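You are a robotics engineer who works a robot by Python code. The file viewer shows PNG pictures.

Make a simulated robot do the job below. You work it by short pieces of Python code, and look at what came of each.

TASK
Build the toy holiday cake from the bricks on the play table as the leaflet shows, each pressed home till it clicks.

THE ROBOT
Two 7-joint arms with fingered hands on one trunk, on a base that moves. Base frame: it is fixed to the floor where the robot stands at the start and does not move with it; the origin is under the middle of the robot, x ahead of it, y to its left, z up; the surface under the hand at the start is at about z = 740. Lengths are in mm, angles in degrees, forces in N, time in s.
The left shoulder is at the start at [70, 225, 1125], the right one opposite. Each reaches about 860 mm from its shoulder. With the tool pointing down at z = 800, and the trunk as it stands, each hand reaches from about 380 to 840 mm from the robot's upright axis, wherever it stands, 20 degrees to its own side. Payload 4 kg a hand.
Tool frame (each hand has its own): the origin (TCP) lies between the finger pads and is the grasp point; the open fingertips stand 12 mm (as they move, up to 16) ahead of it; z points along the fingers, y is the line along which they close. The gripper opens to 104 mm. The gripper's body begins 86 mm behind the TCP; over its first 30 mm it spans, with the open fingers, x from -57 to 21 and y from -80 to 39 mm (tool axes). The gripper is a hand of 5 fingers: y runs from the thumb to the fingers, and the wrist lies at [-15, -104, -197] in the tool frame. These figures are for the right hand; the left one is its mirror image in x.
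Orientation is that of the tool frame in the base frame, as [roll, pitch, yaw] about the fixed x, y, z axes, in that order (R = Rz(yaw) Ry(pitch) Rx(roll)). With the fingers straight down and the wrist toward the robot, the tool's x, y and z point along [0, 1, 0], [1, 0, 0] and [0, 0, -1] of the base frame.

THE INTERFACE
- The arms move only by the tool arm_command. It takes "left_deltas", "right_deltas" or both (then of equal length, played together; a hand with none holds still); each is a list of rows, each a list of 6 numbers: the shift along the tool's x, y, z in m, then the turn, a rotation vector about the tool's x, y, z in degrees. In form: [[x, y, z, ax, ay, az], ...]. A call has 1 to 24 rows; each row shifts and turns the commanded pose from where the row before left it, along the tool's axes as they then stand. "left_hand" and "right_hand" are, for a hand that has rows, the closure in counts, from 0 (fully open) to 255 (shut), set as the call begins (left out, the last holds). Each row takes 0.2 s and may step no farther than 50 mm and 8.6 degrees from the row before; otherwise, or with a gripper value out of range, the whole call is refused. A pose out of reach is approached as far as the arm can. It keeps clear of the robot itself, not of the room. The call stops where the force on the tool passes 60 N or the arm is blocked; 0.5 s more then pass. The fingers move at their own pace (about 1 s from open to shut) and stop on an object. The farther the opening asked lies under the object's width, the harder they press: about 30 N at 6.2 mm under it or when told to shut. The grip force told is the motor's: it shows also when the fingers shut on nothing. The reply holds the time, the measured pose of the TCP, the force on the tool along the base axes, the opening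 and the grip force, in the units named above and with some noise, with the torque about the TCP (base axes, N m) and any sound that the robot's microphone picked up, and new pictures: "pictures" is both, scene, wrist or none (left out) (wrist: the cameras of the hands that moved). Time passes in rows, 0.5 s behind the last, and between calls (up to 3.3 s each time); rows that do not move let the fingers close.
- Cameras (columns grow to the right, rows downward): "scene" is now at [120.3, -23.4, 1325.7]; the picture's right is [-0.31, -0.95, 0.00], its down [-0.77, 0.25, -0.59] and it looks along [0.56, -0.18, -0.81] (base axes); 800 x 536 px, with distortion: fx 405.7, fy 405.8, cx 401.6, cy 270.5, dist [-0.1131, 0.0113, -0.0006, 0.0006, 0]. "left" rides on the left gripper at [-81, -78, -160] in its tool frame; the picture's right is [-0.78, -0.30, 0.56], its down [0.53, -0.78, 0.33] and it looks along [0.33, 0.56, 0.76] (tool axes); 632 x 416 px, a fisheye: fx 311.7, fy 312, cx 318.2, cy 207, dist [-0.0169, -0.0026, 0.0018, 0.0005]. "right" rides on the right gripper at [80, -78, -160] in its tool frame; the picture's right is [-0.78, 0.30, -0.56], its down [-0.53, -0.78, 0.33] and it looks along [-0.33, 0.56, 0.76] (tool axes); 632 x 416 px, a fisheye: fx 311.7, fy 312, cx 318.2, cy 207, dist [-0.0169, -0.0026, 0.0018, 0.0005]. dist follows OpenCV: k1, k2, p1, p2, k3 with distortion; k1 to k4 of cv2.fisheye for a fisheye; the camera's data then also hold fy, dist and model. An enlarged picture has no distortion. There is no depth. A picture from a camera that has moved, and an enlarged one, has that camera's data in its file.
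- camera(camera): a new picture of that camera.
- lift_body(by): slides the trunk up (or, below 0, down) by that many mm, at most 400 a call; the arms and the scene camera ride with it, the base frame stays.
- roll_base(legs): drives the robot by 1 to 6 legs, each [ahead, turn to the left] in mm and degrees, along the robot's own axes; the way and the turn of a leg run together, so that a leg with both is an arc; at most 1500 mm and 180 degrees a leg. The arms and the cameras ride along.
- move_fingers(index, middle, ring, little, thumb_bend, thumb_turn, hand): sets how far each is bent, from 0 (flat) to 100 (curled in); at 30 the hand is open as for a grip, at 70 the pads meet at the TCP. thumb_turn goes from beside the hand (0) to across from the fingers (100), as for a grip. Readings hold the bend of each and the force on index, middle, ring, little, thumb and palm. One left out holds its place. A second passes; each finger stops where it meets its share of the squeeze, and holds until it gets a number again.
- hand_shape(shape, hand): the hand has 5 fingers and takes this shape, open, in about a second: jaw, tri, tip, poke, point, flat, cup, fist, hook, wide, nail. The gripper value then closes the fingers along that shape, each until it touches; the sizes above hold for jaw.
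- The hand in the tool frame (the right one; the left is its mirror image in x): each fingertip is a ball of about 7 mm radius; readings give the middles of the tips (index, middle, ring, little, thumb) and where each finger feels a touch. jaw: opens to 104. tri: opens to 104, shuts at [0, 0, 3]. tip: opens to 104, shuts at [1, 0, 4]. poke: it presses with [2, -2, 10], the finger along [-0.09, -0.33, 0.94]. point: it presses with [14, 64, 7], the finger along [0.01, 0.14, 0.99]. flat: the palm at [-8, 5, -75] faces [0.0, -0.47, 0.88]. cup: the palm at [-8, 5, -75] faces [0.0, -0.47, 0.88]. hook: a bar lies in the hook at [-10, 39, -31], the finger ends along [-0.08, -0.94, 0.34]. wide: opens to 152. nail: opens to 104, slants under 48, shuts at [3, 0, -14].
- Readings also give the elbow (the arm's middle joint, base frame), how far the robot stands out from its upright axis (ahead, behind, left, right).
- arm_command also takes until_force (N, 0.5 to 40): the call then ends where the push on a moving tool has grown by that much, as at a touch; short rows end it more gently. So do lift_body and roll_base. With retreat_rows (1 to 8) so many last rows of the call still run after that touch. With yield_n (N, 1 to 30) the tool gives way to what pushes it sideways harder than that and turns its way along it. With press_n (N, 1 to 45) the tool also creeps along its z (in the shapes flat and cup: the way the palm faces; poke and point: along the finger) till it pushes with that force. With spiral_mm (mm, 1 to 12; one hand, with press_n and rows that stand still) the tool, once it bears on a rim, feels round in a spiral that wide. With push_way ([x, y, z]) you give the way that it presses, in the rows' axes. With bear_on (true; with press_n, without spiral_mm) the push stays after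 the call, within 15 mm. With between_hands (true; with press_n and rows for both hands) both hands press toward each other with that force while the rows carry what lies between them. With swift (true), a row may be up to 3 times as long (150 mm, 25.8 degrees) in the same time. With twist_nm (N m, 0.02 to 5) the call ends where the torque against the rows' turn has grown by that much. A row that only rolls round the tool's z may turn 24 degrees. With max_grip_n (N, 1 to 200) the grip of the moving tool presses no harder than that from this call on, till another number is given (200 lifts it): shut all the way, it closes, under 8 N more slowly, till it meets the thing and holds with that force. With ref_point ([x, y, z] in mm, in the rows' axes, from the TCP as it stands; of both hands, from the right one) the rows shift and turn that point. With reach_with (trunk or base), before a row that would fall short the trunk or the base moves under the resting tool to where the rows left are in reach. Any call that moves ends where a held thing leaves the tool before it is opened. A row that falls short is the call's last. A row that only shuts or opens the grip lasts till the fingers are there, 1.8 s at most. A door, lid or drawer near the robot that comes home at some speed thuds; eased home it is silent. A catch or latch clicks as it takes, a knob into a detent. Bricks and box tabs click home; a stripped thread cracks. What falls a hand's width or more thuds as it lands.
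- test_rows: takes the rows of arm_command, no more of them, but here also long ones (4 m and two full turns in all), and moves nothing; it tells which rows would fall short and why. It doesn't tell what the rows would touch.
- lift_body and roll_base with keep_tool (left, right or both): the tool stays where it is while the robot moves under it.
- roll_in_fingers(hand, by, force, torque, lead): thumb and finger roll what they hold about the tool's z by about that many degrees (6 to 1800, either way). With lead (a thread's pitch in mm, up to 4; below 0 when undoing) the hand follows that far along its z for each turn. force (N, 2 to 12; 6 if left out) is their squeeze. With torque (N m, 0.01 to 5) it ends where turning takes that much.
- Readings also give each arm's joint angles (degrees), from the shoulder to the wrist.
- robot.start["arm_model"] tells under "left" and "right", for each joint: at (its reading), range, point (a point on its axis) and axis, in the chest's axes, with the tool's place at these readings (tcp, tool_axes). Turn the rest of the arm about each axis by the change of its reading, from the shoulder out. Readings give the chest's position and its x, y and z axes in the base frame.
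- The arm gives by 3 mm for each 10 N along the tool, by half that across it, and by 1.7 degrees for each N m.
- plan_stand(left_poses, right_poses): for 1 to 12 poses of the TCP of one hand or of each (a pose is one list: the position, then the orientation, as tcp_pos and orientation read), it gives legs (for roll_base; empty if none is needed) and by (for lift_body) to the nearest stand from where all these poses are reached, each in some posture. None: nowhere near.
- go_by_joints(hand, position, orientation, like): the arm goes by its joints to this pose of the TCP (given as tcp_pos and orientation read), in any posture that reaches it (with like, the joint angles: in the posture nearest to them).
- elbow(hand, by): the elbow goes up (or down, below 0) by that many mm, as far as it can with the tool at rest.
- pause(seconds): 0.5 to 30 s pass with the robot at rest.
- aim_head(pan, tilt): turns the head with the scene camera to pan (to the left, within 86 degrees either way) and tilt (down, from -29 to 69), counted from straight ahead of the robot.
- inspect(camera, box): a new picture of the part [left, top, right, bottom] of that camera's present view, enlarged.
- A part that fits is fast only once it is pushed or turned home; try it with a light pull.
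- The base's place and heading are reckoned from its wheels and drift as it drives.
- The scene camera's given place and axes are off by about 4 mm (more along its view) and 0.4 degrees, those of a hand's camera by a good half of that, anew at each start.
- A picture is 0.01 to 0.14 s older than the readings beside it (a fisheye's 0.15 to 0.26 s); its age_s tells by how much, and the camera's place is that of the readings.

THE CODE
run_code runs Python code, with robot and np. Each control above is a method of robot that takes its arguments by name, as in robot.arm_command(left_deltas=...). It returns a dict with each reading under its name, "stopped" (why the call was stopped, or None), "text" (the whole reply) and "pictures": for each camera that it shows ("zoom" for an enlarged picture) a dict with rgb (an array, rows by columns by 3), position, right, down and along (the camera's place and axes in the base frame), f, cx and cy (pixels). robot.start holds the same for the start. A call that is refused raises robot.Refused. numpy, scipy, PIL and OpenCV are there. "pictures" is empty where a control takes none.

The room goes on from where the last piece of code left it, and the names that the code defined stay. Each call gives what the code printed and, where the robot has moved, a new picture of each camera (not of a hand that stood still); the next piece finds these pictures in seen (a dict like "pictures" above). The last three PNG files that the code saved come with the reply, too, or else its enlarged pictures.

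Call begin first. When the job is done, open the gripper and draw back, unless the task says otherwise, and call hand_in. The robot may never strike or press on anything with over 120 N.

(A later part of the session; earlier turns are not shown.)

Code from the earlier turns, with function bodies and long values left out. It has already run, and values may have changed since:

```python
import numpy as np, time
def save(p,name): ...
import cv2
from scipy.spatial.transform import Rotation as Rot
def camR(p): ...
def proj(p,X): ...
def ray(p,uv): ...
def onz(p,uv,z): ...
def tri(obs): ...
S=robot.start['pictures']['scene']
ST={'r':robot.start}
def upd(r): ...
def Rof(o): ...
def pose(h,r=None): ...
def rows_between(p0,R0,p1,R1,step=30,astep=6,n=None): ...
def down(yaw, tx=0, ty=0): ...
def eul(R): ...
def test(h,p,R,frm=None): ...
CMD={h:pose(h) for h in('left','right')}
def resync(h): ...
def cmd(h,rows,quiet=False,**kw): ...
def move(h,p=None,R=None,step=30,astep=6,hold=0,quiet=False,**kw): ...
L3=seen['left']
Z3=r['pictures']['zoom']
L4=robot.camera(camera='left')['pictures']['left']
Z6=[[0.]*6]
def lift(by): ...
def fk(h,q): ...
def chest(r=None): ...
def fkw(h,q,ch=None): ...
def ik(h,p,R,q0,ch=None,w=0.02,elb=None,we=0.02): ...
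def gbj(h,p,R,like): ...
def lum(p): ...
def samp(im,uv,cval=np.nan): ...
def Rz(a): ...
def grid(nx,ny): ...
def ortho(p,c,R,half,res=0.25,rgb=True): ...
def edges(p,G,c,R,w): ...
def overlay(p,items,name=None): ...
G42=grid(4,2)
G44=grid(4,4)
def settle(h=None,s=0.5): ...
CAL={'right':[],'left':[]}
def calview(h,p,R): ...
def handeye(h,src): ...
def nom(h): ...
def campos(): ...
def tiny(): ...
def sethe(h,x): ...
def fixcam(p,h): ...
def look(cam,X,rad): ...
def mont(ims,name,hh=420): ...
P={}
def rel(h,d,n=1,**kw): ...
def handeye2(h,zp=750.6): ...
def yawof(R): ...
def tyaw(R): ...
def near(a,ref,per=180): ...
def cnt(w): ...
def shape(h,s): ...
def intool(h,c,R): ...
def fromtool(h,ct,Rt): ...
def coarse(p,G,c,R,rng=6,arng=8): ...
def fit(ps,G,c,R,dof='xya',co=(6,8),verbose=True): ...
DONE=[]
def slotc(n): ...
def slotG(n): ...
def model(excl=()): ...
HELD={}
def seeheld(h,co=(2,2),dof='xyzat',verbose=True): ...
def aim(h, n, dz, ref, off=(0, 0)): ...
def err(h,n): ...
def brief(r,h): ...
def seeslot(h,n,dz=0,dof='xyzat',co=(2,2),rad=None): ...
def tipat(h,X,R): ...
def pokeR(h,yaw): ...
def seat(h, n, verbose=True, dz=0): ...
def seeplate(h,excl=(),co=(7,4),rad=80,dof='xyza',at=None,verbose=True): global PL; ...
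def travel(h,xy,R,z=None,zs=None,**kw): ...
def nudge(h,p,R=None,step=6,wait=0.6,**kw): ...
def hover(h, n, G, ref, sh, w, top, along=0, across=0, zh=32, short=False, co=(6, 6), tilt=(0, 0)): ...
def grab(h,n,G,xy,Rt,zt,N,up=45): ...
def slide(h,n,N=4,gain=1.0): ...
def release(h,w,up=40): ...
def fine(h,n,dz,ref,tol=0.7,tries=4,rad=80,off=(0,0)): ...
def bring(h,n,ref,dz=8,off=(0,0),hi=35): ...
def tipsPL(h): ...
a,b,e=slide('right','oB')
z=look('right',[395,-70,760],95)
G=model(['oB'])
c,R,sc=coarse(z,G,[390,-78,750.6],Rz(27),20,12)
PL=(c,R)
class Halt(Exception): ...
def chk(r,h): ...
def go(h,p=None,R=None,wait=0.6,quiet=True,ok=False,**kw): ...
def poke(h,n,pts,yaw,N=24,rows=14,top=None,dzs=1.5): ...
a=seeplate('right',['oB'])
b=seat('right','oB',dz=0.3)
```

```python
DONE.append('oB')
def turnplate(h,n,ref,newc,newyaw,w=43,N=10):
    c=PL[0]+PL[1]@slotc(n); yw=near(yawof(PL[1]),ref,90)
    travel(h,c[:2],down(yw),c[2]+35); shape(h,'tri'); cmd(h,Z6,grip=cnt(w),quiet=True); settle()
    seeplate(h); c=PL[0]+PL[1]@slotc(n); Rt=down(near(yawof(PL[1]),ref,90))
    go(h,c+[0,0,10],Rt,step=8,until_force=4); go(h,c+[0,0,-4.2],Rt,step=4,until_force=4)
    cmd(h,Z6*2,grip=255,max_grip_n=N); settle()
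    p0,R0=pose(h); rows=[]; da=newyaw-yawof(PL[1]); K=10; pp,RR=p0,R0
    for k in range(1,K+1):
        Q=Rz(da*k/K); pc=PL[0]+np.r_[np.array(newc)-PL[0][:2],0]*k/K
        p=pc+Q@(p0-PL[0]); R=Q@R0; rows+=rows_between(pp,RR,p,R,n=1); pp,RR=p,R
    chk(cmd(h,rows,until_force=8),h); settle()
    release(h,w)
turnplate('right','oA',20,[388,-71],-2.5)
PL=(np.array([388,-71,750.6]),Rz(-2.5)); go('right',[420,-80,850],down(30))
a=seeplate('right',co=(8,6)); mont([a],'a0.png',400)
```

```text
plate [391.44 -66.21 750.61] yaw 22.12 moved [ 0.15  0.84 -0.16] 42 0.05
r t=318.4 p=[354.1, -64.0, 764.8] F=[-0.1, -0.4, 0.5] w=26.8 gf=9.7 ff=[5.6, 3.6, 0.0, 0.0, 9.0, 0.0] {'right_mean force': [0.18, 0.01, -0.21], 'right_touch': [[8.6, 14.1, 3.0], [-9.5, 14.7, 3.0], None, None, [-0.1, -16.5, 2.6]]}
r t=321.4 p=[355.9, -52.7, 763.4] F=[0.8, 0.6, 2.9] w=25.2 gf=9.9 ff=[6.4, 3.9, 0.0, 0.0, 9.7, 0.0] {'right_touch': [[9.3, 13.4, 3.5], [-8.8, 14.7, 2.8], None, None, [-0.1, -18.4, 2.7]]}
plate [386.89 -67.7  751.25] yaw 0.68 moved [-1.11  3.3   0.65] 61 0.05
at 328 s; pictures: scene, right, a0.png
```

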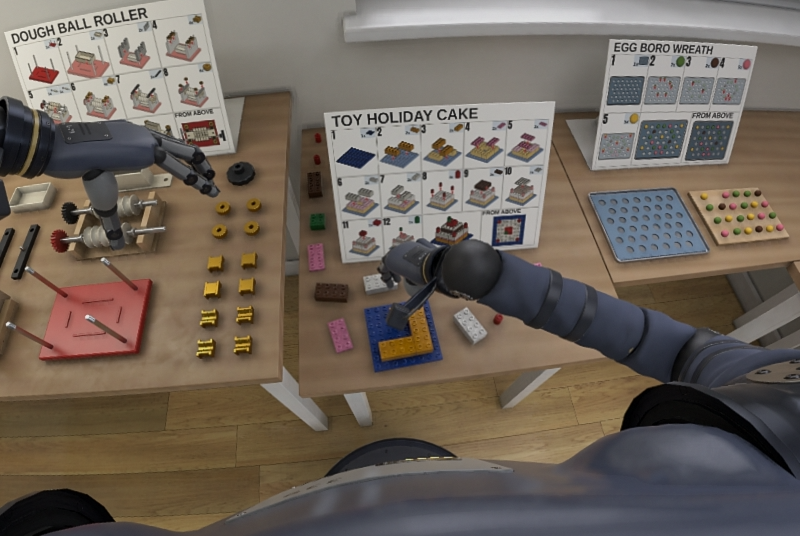

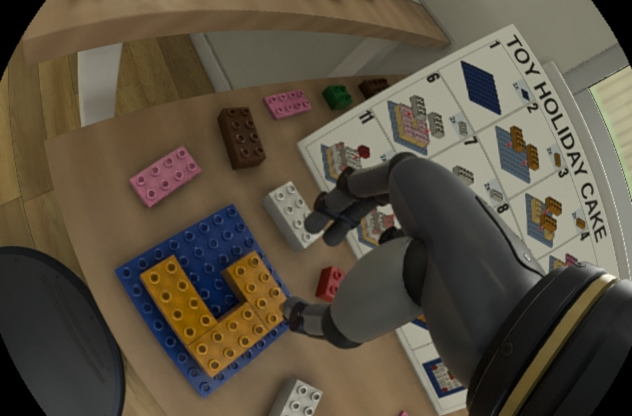

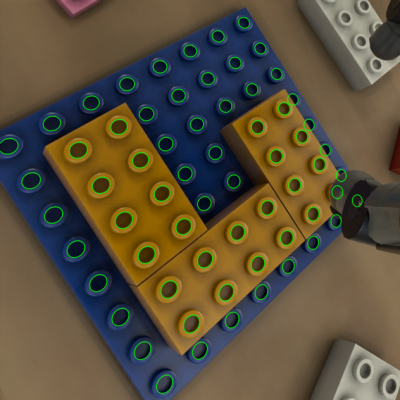

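```python
go('right',[420,-80,950],down(30)); go('right',[400,-400,1000],down(30))
shape('left','tip')
print(test('left',[430,-40,900],down(-30))['text'][:200])
go('left',[430,0,1000],down(-40)); print(ST['r']['left_joint angles'],ST['r']['left_elbow'])
def calview(h,p,R):
    go(h,p,R); r=ST['r']; G=model()
    z=look(h,PL[0],80); c,Rp,info=fit(z,G,PL[0],PL[1],dof='xyzat',co=(6,2))
    pm,Rm=pose(h); print('   ',r[h+'_joint angles'],r[h+'_elbow'])
    CAL[h].append(dict(p=pm,R=Rm,cp=z['position'].copy(),cR=camR(z).T,c=c,Rp=Rp,info=info,q=r[h+'_joint angles'],ch=chest()))
    return z
for p,R in [([430,-50,850],down(-30)),([420,-20,840],down(0)),([440,-70,840],down(-60)),([430,-95,840],down(-90)),([400,-125,850],down(-115)),([450,-40,900],down(-45)),([420,-50,850],down(-45,12,0)),([420,-50,850],down(-45,0,12)),([420,-50,850],down(-45,-10,-10))]:
    z=calview('left',p,R)
nom('left'); xl=handeye2('left'); sethe('left',xl); tiny()
```

```text
every row is in reach
left fingertips at the last pose, as now bent (base frame): [[481.0, -69.0, 897.0], [433.0, -31.0, 943.0], [437.0, -15.0, 952.0], [441.0, -4.0, 956.0], [380.0, -10.0, 898.0]]
[56.8, 30.6, -71.3, 124.9, 40.3, -79.6, 44.9] [320.1, 377.2, 1118.1]
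fit [381.67 -70.51 752.6 ] [-0.19  0.33  0.76] {'n': 1475, 'studs': 63, 'mad': 0.05, 'r': 2.94, 'sc': 0.47}
    [42.4, 19.8, -80.7, 105.5, 15.2, -70.3, 55.0] [285.0, 318.3, 1044.2]
fit [381.83 -72.12 751.82] [-0.33  0.36  0.78] {'n': 1476, 'studs': 62, 'mad': 0.05, 'r': 2.93, 'sc': 0.47}
    [33.2, 16.5, -77.1, 107.6, 0.0, -90.5, 77.9] [250.6, 298.7, 1010.5]
fit [379.91 -66.35 753.74] [0.1  0.33 0.83] {'n': 1486, 'studs': 63, 'mad': 0.04, 'r': 2.96, 'sc': 0.41}
    [52.6, 20.8, -88.0, 97.3, 39.3, -48.7, 24.4] [320.1, 327.3, 1085.9]
fit [381.51 -63.3  752.53] [0.31 0.3  0.81] {'n': 1467, 'studs': 63, 'mad': 0.05, 'r': 2.95, 'sc': 0.46}
    [61.8, 15.7, -95.4, 86.4, 76.8, -40.9, -22.4] [352.8, 293.6, 1120.4]
fit [383.75 -63.76 753.3 ] [0.38 0.15 0.89] {'n': 1493, 'studs': 63, 'mad': 0.05, 'r': 2.94, 'sc': 0.44}
    [62.4, 7.6, -94.1, 78.3, 93.9, -51.7, -53.4] [359.1, 250.1, 1123.1]
fit [381.07 -67.37 752.67] [0.   0.42 0.82] {'n': 1505, 'studs': 64, 'mad': 0.05, 'r': 2.98, 'sc': 0.45}
    [57.2, 25.6, -86.4, 108.7, 34.0, -60.4, 43.8] [326.7, 348.6, 1111.7]
fit [380.55 -68.02 752.77] [-0.06  0.44  0.91] {'n': 1507, 'studs': 64, 'mad': 0.04, 'r': 2.94, 'sc': 0.45}
    [55.9, 18.3, -89.5, 100.3, 40.1, -66.6, 41.7] [335.6, 311.2, 1095.0]
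fit [379.39 -69.25 751.96] [-0.04  0.32  0.92] {'n': 1460, 'studs': 62, 'mad': 0.05, 'r': 2.91, 'sc': 0.39}
    [52.7, 18.8, -95.1, 107.9, 14.4, -70.2, 51.4] [320.8, 311.5, 1080.9]
fit [380.84 -67.03 752.63] [-0.04  0.27  0.7 ] {'n': 1375, 'studs': 60, 'mad': 0.06, 'r': 2.95, 'sc': 0.45}
    [47.8, 30.8, -89.5, 107.7, 19.3, -40.9, 54.9] [288.4, 377.3, 1080.8]
t [2.85 3.24 2.53] r [ 0.   -0.43 -0.06] plate [386.58 -68.16 750.6 ] [ 0.   -0.    1.01] rms [0.54 0.26 0.58] [0.08 0.08 0.06]
at 357 s; pictures: scene, right, left, t.png
```

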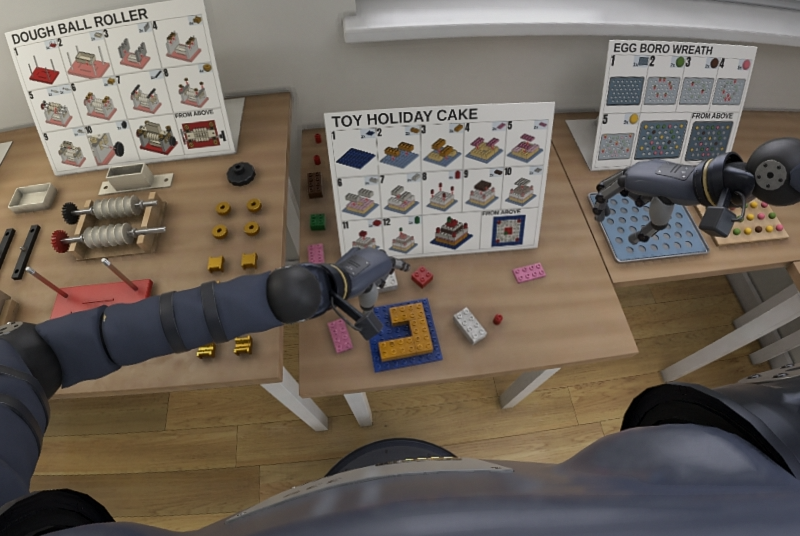

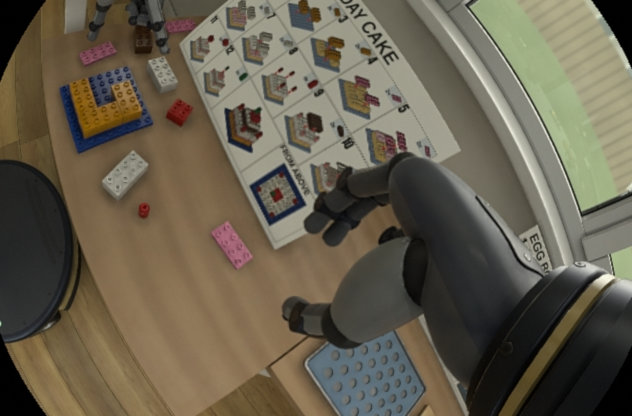

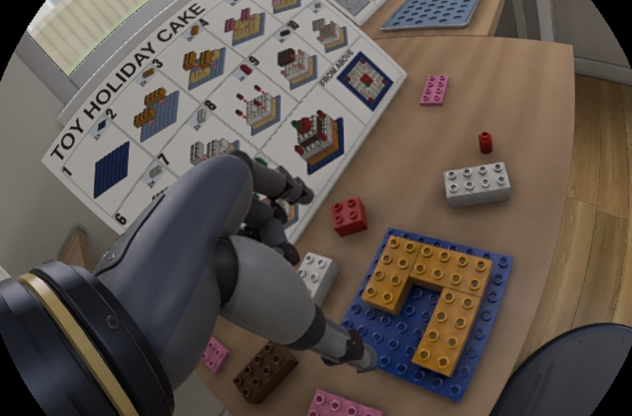

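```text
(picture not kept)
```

```python
go('left',[430,-20,1000],down(-45)); go('left',[640,170,1100],down(-45))
go('right',[520,-380,1130],down(40,-10))
A1=look('left',[930,-40,1040],110); A2=look('right',[930,-40,1040],110)
A3=look('left',[720,10,880],190); A4=look('right',[720,10,960],190)
mont([A1['rgb'],A2['rgb']],'a0.png',632); mont([A3['rgb'],A4['rgb']],'a1.png',632)
print(A1['rgb'].shape,A2['rgb'].shape,A3['rgb'].shape,A4['rgb'].shape)
```

```text
(632, 632, 3) (632, 632, 3) (632, 632, 3) (632, 632, 3)
at 365 s; pictures: scene, right, left, a0.png, a1.png
```

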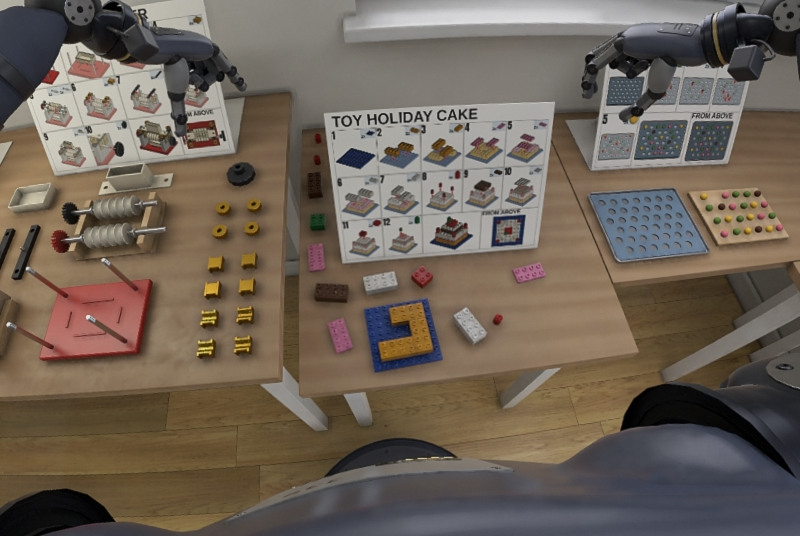

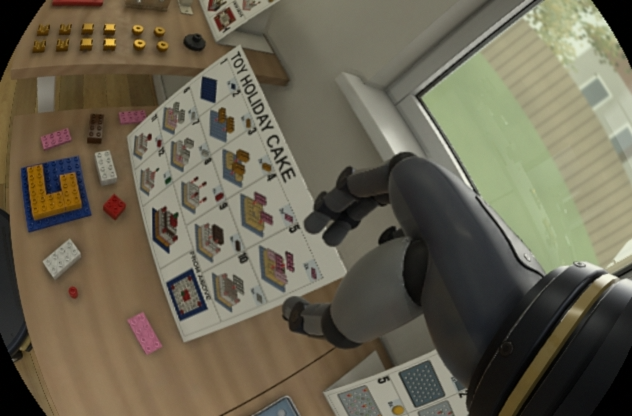

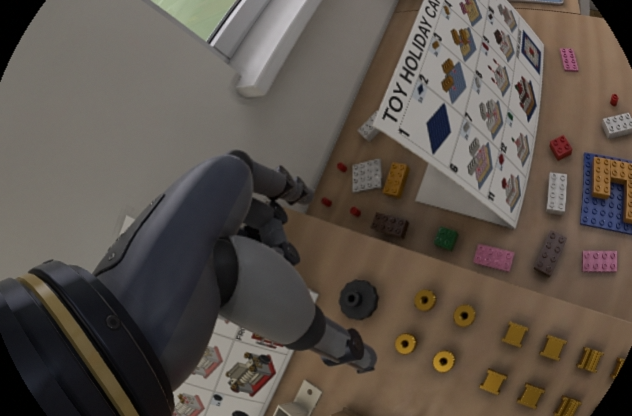

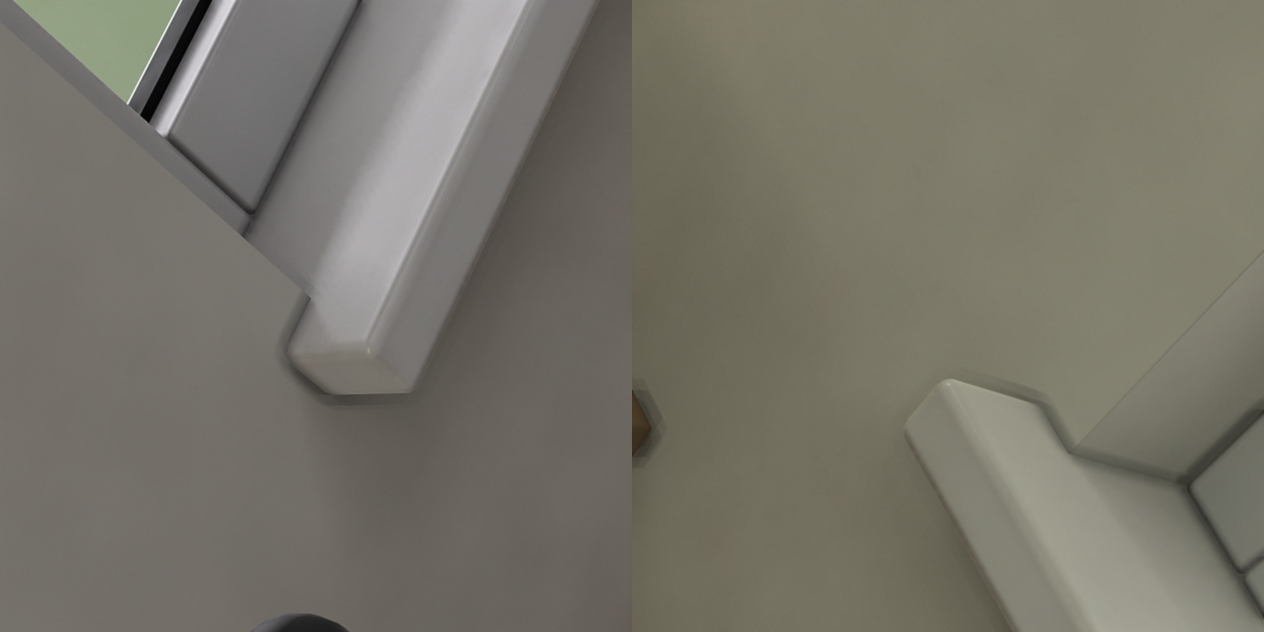

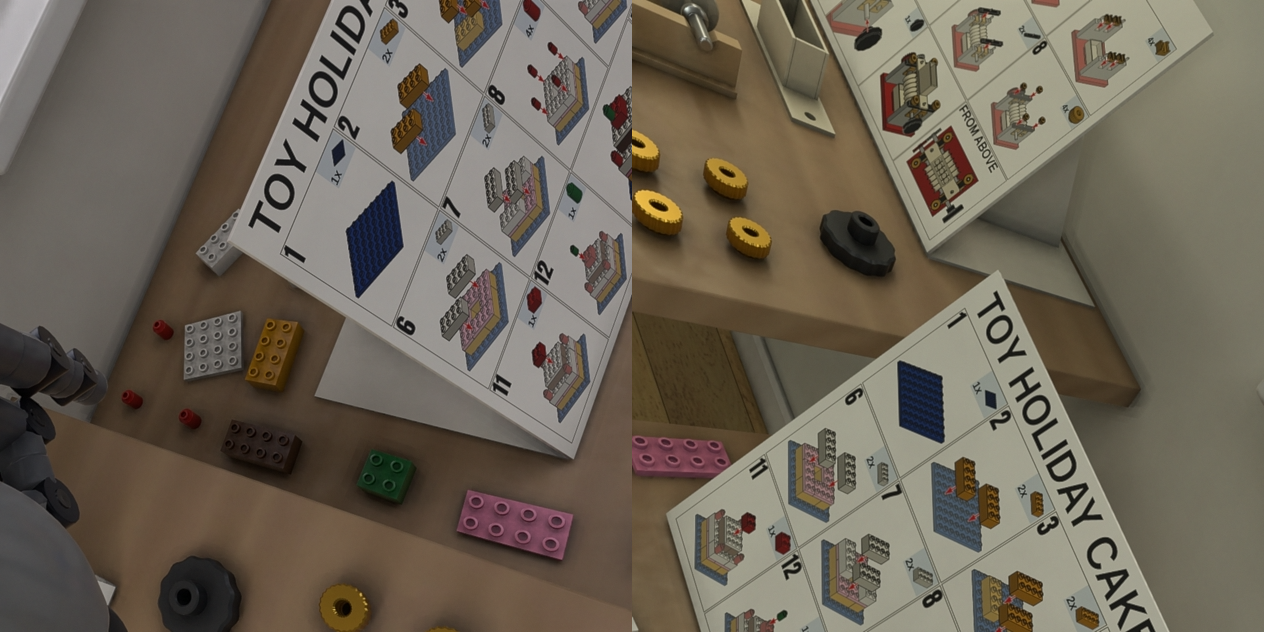

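```python
print('sill top front',tri([(A1,[370,350]),(A2,[946-632,384])]))
print('sill bot front',tri([(A1,[412,391]),(A2,[905-632,430])]))
print('sill top wall',tri([(A1,[292,352]),(A2,[1038-632,404])]))
print('reveal',tri([(A1,[310,297]),(A2,[1073-632,453])]))
print('leaflet TL',tri([(A3,[231,243]),(A4,[998-632,270])]))
print('leaflet BL',tri([(A3,[574,458]),(A4,[667-632,514])]))
print('foot back',onz(A3,[316,396],743))
Rf=A4['full'];Lf=A3['full']
print('leaflet TR',tri([(Rf,[347,272]),(S,[512,65]),(L4,[416,2])]))
print('leaflet BR',onz(Rf,[184,341],743))
print('dough BR',tri([(A4,[928-632,253]),(Lf,[318,292])]))
print('dough TR',tri([(A4,[1212-632,35]),(Lf,[127,215])]))
print('ltable back corner',tri([(A4,[1140-632,387]),(L3,[351,208])]))
print('knob',tri([(A4,[866-632,220]),(A3,[184,597])]))
print('left table edge @860',onz(A3,[[90,422],[632,608]],860), '@870',onz(A3,[[90,422],[632,608]],870))
print('ltable edge R',onz(A4,[[0,282],[290,343]],860),onz(A4,[[0,282],[290,343]],870))
print('wall/table',onz(A3,[[95,415],[272,0]],740))
```

```text
sill top front (array([ 939.12,  -49.28, 1024.93]), [array([-2.6, -1.8]), array([-2.7,  1.7])])
sill bot front (array([ 939.77,  -48.29, 1000.28]), [array([-3.1, -2.1]), array([-3.3,  1.9])])
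sill top wall (array([ 994.65,  -53.19, 1027.38]), [array([-4.9, -3.4]), array([-5.1,  3.2])])
reveal (array([ 995.6 ,  -79.14, 1029.01]), [array([-3.8, -2.7]), array([-4.1,  2.5])])
leaflet TL (array([ 711.25,   13.8 , 1002.68]), [array([-3.3, -1.9]), array([-3.1,  0.7])])
leaflet BL (array([561.32,  24.88, 744.18]), [array([-3.9, -1.7]), array([-4.2, -0.4])])
foot back [749.1   11.69 743.  ]
leaflet TR (array([ 672.29, -398.58, 1009.59]), [array([-2.1, -1.9]), array([2.2, 0.2]), array([-1.4,  0.1])])
leaflet BR [ 530.24 -391.52  743.  ]
dough BR (array([804.44, 216.43, 864.14]), [array([-1.3,  0.1]), array([-0.6, -0.4])])
dough TR (array([ 957.4 ,  210.55, 1122.12]), [array([ 0.2, -0.2]), array([0.1, 0. ])])
ltable back corner (array([992.14,  95.07, 861.24]), [array([-3.4, -0.3]), array([-0.8, -1.6])])
knob (array([734.78, 203.75, 886.37]), [array([-3.2, -0. ]), array([-3.2, -2.1])])
left table edge @860 [[886.11 103.85 860.  ]
 [517.22 125.88 860.  ]] @870 [[877.14 105.46 870.  ]
 [517.58 126.93 870.  ]]
ltable edge R [[559.16 116.36 860.  ]
 [754.1  106.47 860.  ]] [[555.07 104.26 870.  ]
 [745.28  94.61 870.  ]]
wall/table [[ 990.4    75.38  740.  ]
 [ 956.97 -480.79  740.  ]]
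at 365 s; pictures: none, as the robot has not moved
```

```python
r=robot.inspect(camera='scene',box=[270,370,400,450]);B1=r['pictures']['zoom']
r=robot.inspect(camera='scene',box=[470,350,600,430]);B2=r['pictures']['zoom']
save(B1,'a0.png');save(B2,'a1.png')
```

```text
at 365 s; pictures: a0.png, a1.png
```

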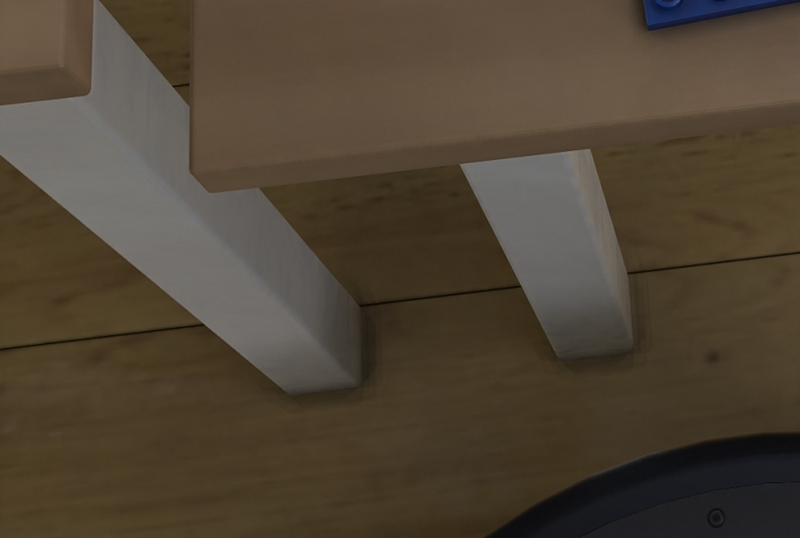

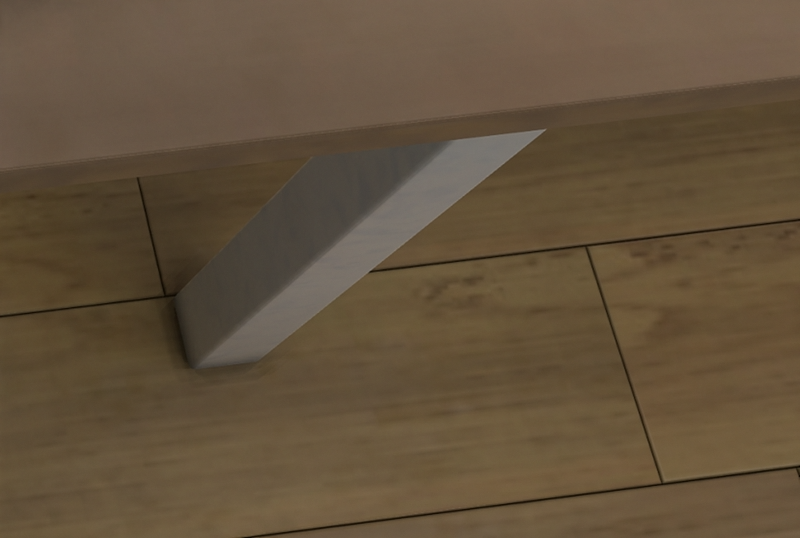

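```python
print('left leg',onz(B1,[[558,359],[633,350],[628,275]],0)); print('ltable leg',onz(B1,[[287,393],[361,386]],0)); print('right leg',onz(B2,[[194,368],[260,362],[176,298]],0))
# obstacles as boxes in the room's frame (turned -3.4 deg)
RW=Rz(-3.4)
def mkbox(c,R,half): return (np.array(c,float),R,np.array(half,float))
BLc,BRc,TLc,TRc=np.array([561,25,742.]),np.array([530,-392,742.]),np.array([711,14,1008.]),np.array([677,-401,1008.])
ey=(BLc+TLc-BRc-TRc); ey/=np.linalg.norm(ey); ez=(TLc+TRc-BLc-BRc); ez-=ey*(ez@ey); Lz=np.linalg.norm(ez)/2; ez/=np.linalg.norm(ez)
OBS={'board':mkbox((BLc+BRc+TLc+TRc)/4,np.c_[np.cross(ey,ez),ey,ez],[4,211,Lz/2+1]),
     'web':mkbox([690,-192,830],Rz(-4.5),[45,6,90]),
     'wall':mkbox(np.array([995,-50,900])+RW@[200,0,0],RW,[200,2000,900]),
     'sill':mkbox(np.array([939,-49,1014])+RW@[60,-700,0],RW,[60,700,16]),
     'ltable':mkbox(np.array([517,124,845])+RW@[135,500,0],RW,[345,500,16]),
     'lstuff':mkbox(np.array([517,124,875])+RW@[100,330,0],RW,[290,290,18]),
     'lstuff2':mkbox(np.array([517,124,910])+RW@[60,480,0],RW,[250,300,55]),
     'dough':mkbox([890,425,990],RW,[90,212,135]),
     'egg':mkbox([790,-830,880],RW,[90,215,140])}
def dbox(X,b):
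    c,R,hf=b; q=np.abs((X-c)@R)-hf
    return np.linalg.norm(np.maximum(q,0),axis=-1)+np.minimum(q.max(-1),0)
HS=np.array([[0,30,4,8],[0,-30,3,10],[3,36,-16,9],[6,40,-42,11],[8,33,-65,12],[10,25,-88,15],[-10,25,-88,14],[-28,23,-90,14],[-45,19,-94,14],[-10,30,-42,11],[-28,20,-46,11],[-44,14,-56,11],
 [0,-40,-20,12],[2,-44,-45,15],[3,-44,-75,23],[0,-15,-105,24],[-35,-15,-105,24],[-15,-55,-128,41],[-15,-78,-160,39],[-15,-104,-197,43],[85,-87,-172,33],[40,-88,-175,20]],float)
def spheres(h,p,R,pts):
    hs=HS.copy()
    if h=='left': hs[:,0]*=-1
    X=hs[:,:3]@R.T+p; w=pts[5]; e=pts[3]; s=pts[1]
    t=np.linspace(0,1,9)[1:,None]
    return np.r_[X,w+(e-w)*t,e+(s-e)*t],np.r_[hs[:,3],np.linspace(42,60,8),np.full(8,60)]
def clear(h,p,R,pts):
    X,r=spheres(h,p,R,pts); out={}
    for n,b in OBS.items():
        d=dbox(X,b)-r; i=d.argmin(); out[n]=(d[i],i)
    return out
def clearnow(h,v=True):
    p,R=pose(h); _,_,pts=fkw(h,ST['r'][h+'_joint angles']); o=clear(h,p,R,pts)
    s=sorted(o.items(),key=lambda kv:kv[1][0])
    if v: print('clear',[(n,round(d),int(i)) for n,(d,i) in s[:3]],'q',ST['r'][h+'_joint angles'],'elbow',ST['r'][h+'_elbow'])
    return s[0][1][0]
clearnow('left')
# measure the hidden parts in the last left picture
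for n,uv,zt,G in [('o4',[275,347],763.5,G42),('top',[214,343],750.7,G44),('b2',[258,440],763.5,G42),('p3',[516,521],750.7,G42)]:
    c=onz(A3,uv,zt); c,R,sc=coarse(A3,G,c,Rz(0),5,90 if G is G42 else 45); P[n]=(c,R); print(n,c,yawof(R),sc)
for n,uv in [('r2',[158,325]),('r3',[127,396]),('r4',[185,414])]:
    P[n]=(onz(A3,uv,763.5),np.eye(3)); print(n,P[n][0])
for n,uv,zt,G in [('w3',[187,203],763.5,G42),('w4',[277,253],763.5,G42),('p4',[352,155],750.7,G42)]:
    c=onz(Z3,uv,zt); c,R,sc=coarse(Z3,G,c,Rz(0),5,90); P[n]=(c,R); print(n,c,yawof(R),sc)
P['g']=(onz(Z3,[269,174],763.5),np.eye(3)); print(P['g'][0])
```

```text
left leg [[362.63  91.8    0.  ]
 [359.94  48.55   0.  ]
 [401.58  45.69   0.  ]]
ltable leg [[371.49 246.9    0.  ]
 [367.85 204.86   0.  ]]
right leg [[ 331.52 -413.24    0.  ]
 [ 327.9  -453.72    0.  ]
 [ 373.3  -414.72    0.  ]]
clear [('dough', 103, 11), ('board', 155, 0), ('lstuff2', 159, 1)] q [82.5, 42.0, -74.9, 82.2, 87.0, -62.2, -6.7] elbow [327.9, 434.0, 1249.6]
o4 [796.76 -19.65 763.5 ] 89.00000000000001 0.34907015805872266
top [869.52 -22.31 750.7 ] 19.999999999999996 0.2967188599250864
b2 [782.29  68.38 763.5 ] -2.0 0.4661269588228736
p3 [584.27  80.22 750.7 ] 0.0 0.4862437073535034
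r2 [930.43 -30.91 763.5 ]
r3 [936.76  51.82 763.5 ]
r4 [860.65  57.56 763.5 ]
w3 [ 885.62 -139.98  763.5 ] 58.00000000000001 0.34012248071525913
w4 [ 784.42 -126.55  763.5 ] 85.0 0.43747408634707785
p4 [ 787.09 -246.47  750.7 ] 79.0 0.47813730206767724
[ 833.48 -198.49  763.5 ]
at 365 s; pictures: none, as the robot has not moved
```

```python
def chestat(x,y,th,z): return np.array([x,y,z],float),Rz(th)
L1,L2_=330.5,310.6
def elbows(Sh,W,n=24):
    d=W-Sh; D=np.linalg.norm(d)
    if D>L1+L2_-12: return []
    u=d/D; a=(L1**2-L2_**2+D*D)/(2*D); rr=np.sqrt(L1**2-a*a); v=np.array([0,0,1.])-u*u[2]; v/=np.linalg.norm(v); w=np.cross(v,u)  # w: to the left of the reach
    return [(ang,Sh+a*u+rr*(np.cos(np.radians(ang))*v+np.sin(np.radians(ang))*w)) for ang in np.arange(-90,121,15)]
def quickclear(h,p,R,ch):
    sg=1 if h=='left' else -1
    Sh=ch[0]+ch[1]@[70,225*sg,0]; W=p+R@[15*sg,-104,-197]; out={}
    for ang,E in elbows(Sh,W):
        pts=np.zeros((7,3)); pts[1]=Sh; pts[3]=E; pts[5]=W; o=clear(h,p,R,pts); n=min(o,key=lambda k:o[k][0]); out[ang]=(o[n][0],n,o[n][1])
    return out
def pathclear(h,p,R,ch):
    res=None
    for dz in (0,60,120,180,240):
        o=quickclear(h,p+[0,0,dz],R,ch)
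        if not o: return None
        res=o if res is None else {a:min(res[a],o[a]) for a in o}
    return res
HID=['o4','top','b2','r2','r3','r4','w3','w4','p4','g']
def yaws(n):
    if n[0] in 'rg': return list(range(-120,91,30))
    y0=yawof(P[n][1]); return [near(y0+90*k,0,360) for k in range(4)]
for th,zc in [(-45,1350),(-60,1350),(-75,1350),(-60,1280),(-60,1420)]:
    ch=chestat(147,-171,th,zc); print('heading',th,zc,ch[0]+ch[1]@[70,225,0])
    for n in HID:
        s=''
        for yw in yaws(n):
            o=pathclear('left',np.r_[P[n][0][:2],755],down(yw),ch)
            if o:
                a=max(o,key=lambda k:o[k][0])
                if o[a][0]>10: s+=f" {yw:.0f}:{o[a][0]:.0f}({o[a][1][:3]}{o[a][2]};up {o[0][0]:.0f},60 {o[60][0]:.0f})"
        print('  ',n,s)
```

```text
heading -45 1350 [ 355.6  -61.4 1350. ]
   o4  -91:20(boa20;up 20,60 20)
   top 
   b2 
   r2 
   r3 
   r4 
   w3 
   w4 
   p4 
   g 
heading -60 1350 [ 376.86 -119.12 1350.  ]
   o4  89:13(boa23;up 13,60 -5) -91:20(boa24;up 18,60 18)
   top 
   b2 
   r2 
   r3 
   r4 
   w3 
   w4 
   p4 
   g  -90:15(boa20;up 15,60 15) 60:11(boa23;up 9,60 2)
heading -75 1350 [ 382.45 -180.38 1350.  ]
   o4  89:15(boa23;up 14,60 -9)
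   top 
   b2 
   r2 
   r3 
   r4 
   w3 
   w4 
   p4 
   g  -90:15(boa20;up 15,60 15) 60:16(boa23;up 15,60 4)
heading -60 1280 [ 376.86 -119.12 1280.  ]
   o4  89:17(boa23;up 17,60 -9) -91:20(boa20;up 20,60 20)
   top  -70:18(sil8;up 18,60 18)
   b2 
   r2 
   r3 
   r4 
   w3 
   w4 
   p4 
   g  -90:15(boa20;up 15,60 15) 60:15(boa23;up 13,60 4)
heading -60 1420 [ 376.86 -119.12 1420.  ]
   o4 
   top 
   b2 
   r2 
   r3 
   r4 
   w3 
   w4 
   p4 
   g
at 365 s; pictures: none, as the robot has not moved
```

```python
def quickclear(h,p,R,ch,angs=np.arange(-60,106,15)):
    sg=1 if h=='left' else -1
    Sh=ch[0]+ch[1]@[70,225*sg,0]; W=p+R@[15*sg,-104,-197]
    d=W-Sh; D=np.linalg.norm(d)
    if D>L1+L2_-15: return None
    u=d/D; a=(L1**2-L2_**2+D*D)/(2*D); rr=np.sqrt(L1**2-a*a); v=np.array([0,0,1.])-u*u[2]; v/=np.linalg.norm(v); w=np.cross(v,u)*sg
    E=Sh+a*u+rr*(np.cos(np.radians(angs))[:,None]*v+np.sin(np.radians(angs))[:,None]*w)
    hs=HS.copy(); hs[:,0]*=-sg; X=hs[:,:3]@R.T+p
    t=np.linspace(0,1,9)[1:,None]; A=np.concatenate([W+(E-W)[:,None]*t,E[:,None]+(Sh-E)[:,None]*t],1); ra=np.r_[np.linspace(42,60,8),np.full(8,60)]
    names=list(OBS); dh=np.array([(dbox(X,OBS[n])-hs[:,3]).min() for n in names]); da=np.array([(dbox(A,OBS[n])-ra).min(1) for n in names])
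    # wrist bend limit
    ax7=R@np.array([0,0.6018,0.7987]); bend=np.degrees(np.arccos(((W-E)@ax7)/L2_))
    tot=np.minimum(dh.min(),da.min(0)); tot[bend>108]=-99
    i=tot.argmax(); who=('H'+names[dh.argmin()] if dh.min()<da[:,i].min() else 'A'+names[da[:,i].argmin()])
    return tot[i],angs[i],who,dict(zip(angs,tot))
def bestfor(h,n,ch,k=3):
    res=[]
    for yw in yaws(n):
        b=None
        for ty in (-30,-20,-10,0,10,20,30):
            for tx in ((-15,0,15) if n[0] in 'rg' else (-6,0,6)):
                R=down(yw)@Rot.from_euler('yx',[ty,tx],degrees=True).as_matrix()
                o=quickclear(h,np.r_[P[n][0][:2],755],R,ch)
                if o and (b is None or o[0]-0.1*abs(ty)-.2*abs(tx)>b[0]): b=(o[0]-0.1*abs(ty)-.2*abs(tx),f"{yw:.0f}/{tx}/{ty}:{o[0]:.0f}({o[2][:5]},e{o[1]},up{o[3][0]:.0f})")
        if b: res.append(b)
    res.sort(reverse=True); return ' '.join(s for _,s in res[:k])
for th,zc in [(-45,1250),(-70,1250),(-70,1170),(-70,1330)]:
    ch=chestat(147,-171,th,zc); print('heading',th,zc,ch[0]+ch[1]@[70,225,0])
    for n in HID: print('  ',n,bestfor('left',n,ch))
```

```text
heading -45 1250 [ 355.6  -61.4 1250. ]
   o4 89/6/10:36(Aboar,e0,up36) 179/6/-20:34(Hsill,e-30,up34) -91/0/0:30(Hboar,e0,up30)
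   top -70/6/0:45(Hltab,e0,up45) 20/6/20:30(Aboar,e0,up30) 110/0/-20:22(Hsill,e-15,up22)
   b2 178/6/-20:38(Aboar,e0,up38) 88/-6/20:6(Hltab,e-45,up6) -2/6/10:-8(Hboar,e15,up-8)
   r2 -90/15/30:36(Aboar,e-15,up35) -30/-15/0:27(Aboar,e75,up5) -60/0/20:25(Aboar,e-15,up24)
   r3 -60/15/30:20(Hltab,e-45,up20) 0/0/20:12(Hwall,e-45,up12) -30/0/20:12(Hltab,e-45,up12)
   r4 0/15/30:24(Aboar,e-15,up23) 30/0/30:18(Aboar,e0,up18) 90/-15/0:15(Hwall,e-15,up15)
code56:13: RuntimeWarning: invalid value encountered in arccos
  ax7=R@np.array([0,0.6018,0.7987]); bend=np.degrees(np.arccos(((W-E)@ax7)/L2_))
   w3 -32/6/-10:36(Hwall,e-30,up36) -122/6/30:37(Aboar,e0,up37) 58/0/0:32(Aboar,e15,up31)
   w4 -95/6/-20:40(Aboar,e0,up40) 175/6/30:39(Aboar,e0,up39) 85/6/20:36(Hwall,e0,up36)
   p4 -101/-6/0:28(Hweb,e0,up28) 169/6/0:21(Hweb,e-30,up21) 79/6/10:19(Hweb,e15,up17)
   g -90/0/0:44(Aboar,e0,up44) -120/15/10:44(Hweb,e-30,up44) -30/15/-20:39(Hweb,e0,up39)
heading -70 1250 [ 382.37 -159.82 1250.  ]
   o4 89/6/10:45(Aboar,e-15,up43) 179/6/-30:43(Asill,e-30,up42) -91/6/-10:30(Hboar,e-45,up30)
   top -70/6/0:44(Aboar,e-30,up42) 20/6/30:41(Aboar,e-15,up41) 110/-6/-20:30(Hsill,e-30,up30)
   b2 178/6/-30:42(Aboar,e-15,up39) 88/-6/20:6(Hltab,e-60,up6) -2/6/10:-8(Hboar,e15,up-10)
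   r2 -90/15/30:43(Aboar,e-30,up38) -60/0/20:28(Hwall,e-45,up26) -30/0/20:28(Hwall,e-30,up28)
   r3 -60/15/30:20(Hltab,e-60,up20) 30/-15/20:18(Hwall,e-45,up18) 0/0/20:12(Hwall,e-60,up12)
   r4 60/-15/20:29(Hltab,e-15,up29) 0/15/30:24(Hltab,e-45,up24) 30/0/30:19(Hltab,e-45,up19)
   w3 -122/6/30:48(Aboar,e-15,up45) 58/0/0:38(Hwall,e-30,up38) -32/0/-10:38(Aboar,e-15,up35)
   w4 -95/0/-20:45(Aboar,e-15,up43) 175/6/30:40(Hsill,e-45,up40) 85/6/20:36(Hwall,e-45,up36)
   p4 -101/-6/-20:39(Asill,e-30,up38) 169/0/-20:35(Hweb,e-15,up35) 79/-6/20:36(Hweb,e15,up34)
   g 30/15/20:56(Aboar,e15,up55) -90/0/0:44(Hboar,e-45,up44) -120/15/10:44(Hweb,e-45,up44)
heading -70 1170 [ 382.37 -159.82 1170.  ]
   o4 89/6/10:42(Aboar,e-15,up41) 179/6/-30:42(Asill,e-30,up41) -91/6/-20:38(Hltab,e-15,up34)
   top -70/6/0:45(Hltab,e-30,up42) 20/6/30:39(Aboar,e-15,up39) 110/-6/-20:30(Hsill,e-30,up30)
   b2 178/6/-30:46(Aboar,e-15,up43) 88/-6/20:6(Hltab,e-60,up6) -2/6/10:-8(Hboar,e15,up-11)
   r2 -90/15/30:43(Hwall,e-30,up38) -60/0/20:28(Hwall,e-45,up26) -30/0/20:28(Hwall,e-30,up26)
   r3 -60/15/30:20(Hltab,e-60,up20) 30/-15/20:18(Hwall,e-45,up18) 90/-15/-30:19(Aboar,e-15,up16)
   r4 60/-15/20:29(Hltab,e-15,up29) 0/15/30:24(Hltab,e-45,up24) 30/0/30:19(Hltab,e-45,up19)
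   w3 -122/6/30:49(Aboar,e-15,up46) 58/0/0:38(Hwall,e-15,up38) -32/0/-10:37(Aboar,e-15,up34)
   w4 -95/0/-20:47(Hweb,e-30,up46) 175/6/30:40(Hsill,e-45,up40) 85/6/20:36(Hwall,e-30,up36)
   p4 -101/-6/-20:39(Asill,e30,up36) 169/0/-30:36(Hweb,e15,up36) 79/-6/20:36(Hweb,e15,up35)
   g 30/15/30:55(Aboar,e15,up53) -90/0/0:44(Hboar,e-30,up44) -60/0/-30:44(Aboar,e-15,up42)
heading -70 1330 [ 382.37 -159.82 1330.  ]
   o4 89/6/10:42(Aboar,e-15,up41) -91/0/10:21(Aboar,e60,up14) -1/6/-20:8(Aboar,e60,up-6)
   top 20/6/20:36(Aboar,e-15,up35) 110/-6/-20:29(Aboar,e0,up29) -70/6/10:24(Aboar,e-15,up23)
   b2 88/-6/20:6(Hltab,e-60,up6) -2/6/10:-8(Hboar,e15,up-10) -92/6/10:-19(Hltab,e-60,up-19)
   r2 -90/15/30:29(Aboar,e-30,up27) -60/15/30:29(Hwall,e-45,up29) 60/0/-10:23(Hwall,e-60,up23)
   r3 0/0/20:12(Hwall,e-60,up12) -30/15/30:13(Hwall,e-60,up13) 90/0/-30:9(Hltab,e-30,up9)
   r4 0/15/30:24(Hltab,e-30,up24) 30/0/30:19(Hltab,e-30,up19) 90/-15/0:15(Hwall,e-15,up15)
   w3 58/0/0:38(Hwall,e-15,up38) -32/6/-10:36(Hwall,e-45,up36)
   w4 85/6/20:36(Hwall,e-45,up36) 175/6/20:35(Hsill,e-60,up35) -95/0/-10:24(Hboar,e-45,up24)
   p4 79/0/20:32(Hweb,e0,up32) -101/-6/0:28(Hweb,e-30,up28) 169/6/-10:28(Hweb,e-60,up28)
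   g 30/15/20:53(Aboar,e15,up52) -90/0/0:44(Hboar,e-30,up44) -120/15/10:44(Hweb,e-45,up44)
at 365 s; pictures: none, as the robot has not moved
```

```python
go('left',[480,100,1100],down(-45)); go('left',[430,0,960],down(0),grip=cnt(45))
go('right',[450,-330,1100],down(75,-25)); 
def showsph(cam,h,rad=230):
    p,R=pose(h); _,_,pts=fkw(h,ST['r'][h+'_joint angles']); X,r=spheres(h,p,R,pts)
    z=look(cam,p+R@[0,-50,-110],rad); im=np.ascontiguousarray(z['rgb']).copy()
    for x,rr in zip(X,r):
        d=(x-z['position']); u=d/np.linalg.norm(d)
        if d@z['along']<60: continue
        a=np.cross(u,[0,0,1.]); a/=np.linalg.norm(a); b=np.cross(u,a); an=np.linspace(0,2*np.pi,30)[:,None]
        cv2.polylines(im,[np.round(proj(z,x+rr*(np.cos(an)*a+np.sin(an)*b))).astype(np.int32)],True,(0,255,0),1)
    return im
a=showsph('right','left',190); b=showsph('scene','left',190)
go('left',[430,0,960],down(-80)); c_=showsph('right','left',190); d_=showsph('scene','left',190)
mont([a,b],'a0.png',560); mont([c_,d_],'a1.png',560)
```

```text
at 376 s; pictures: scene, right, left, a0.png, a1.png
```

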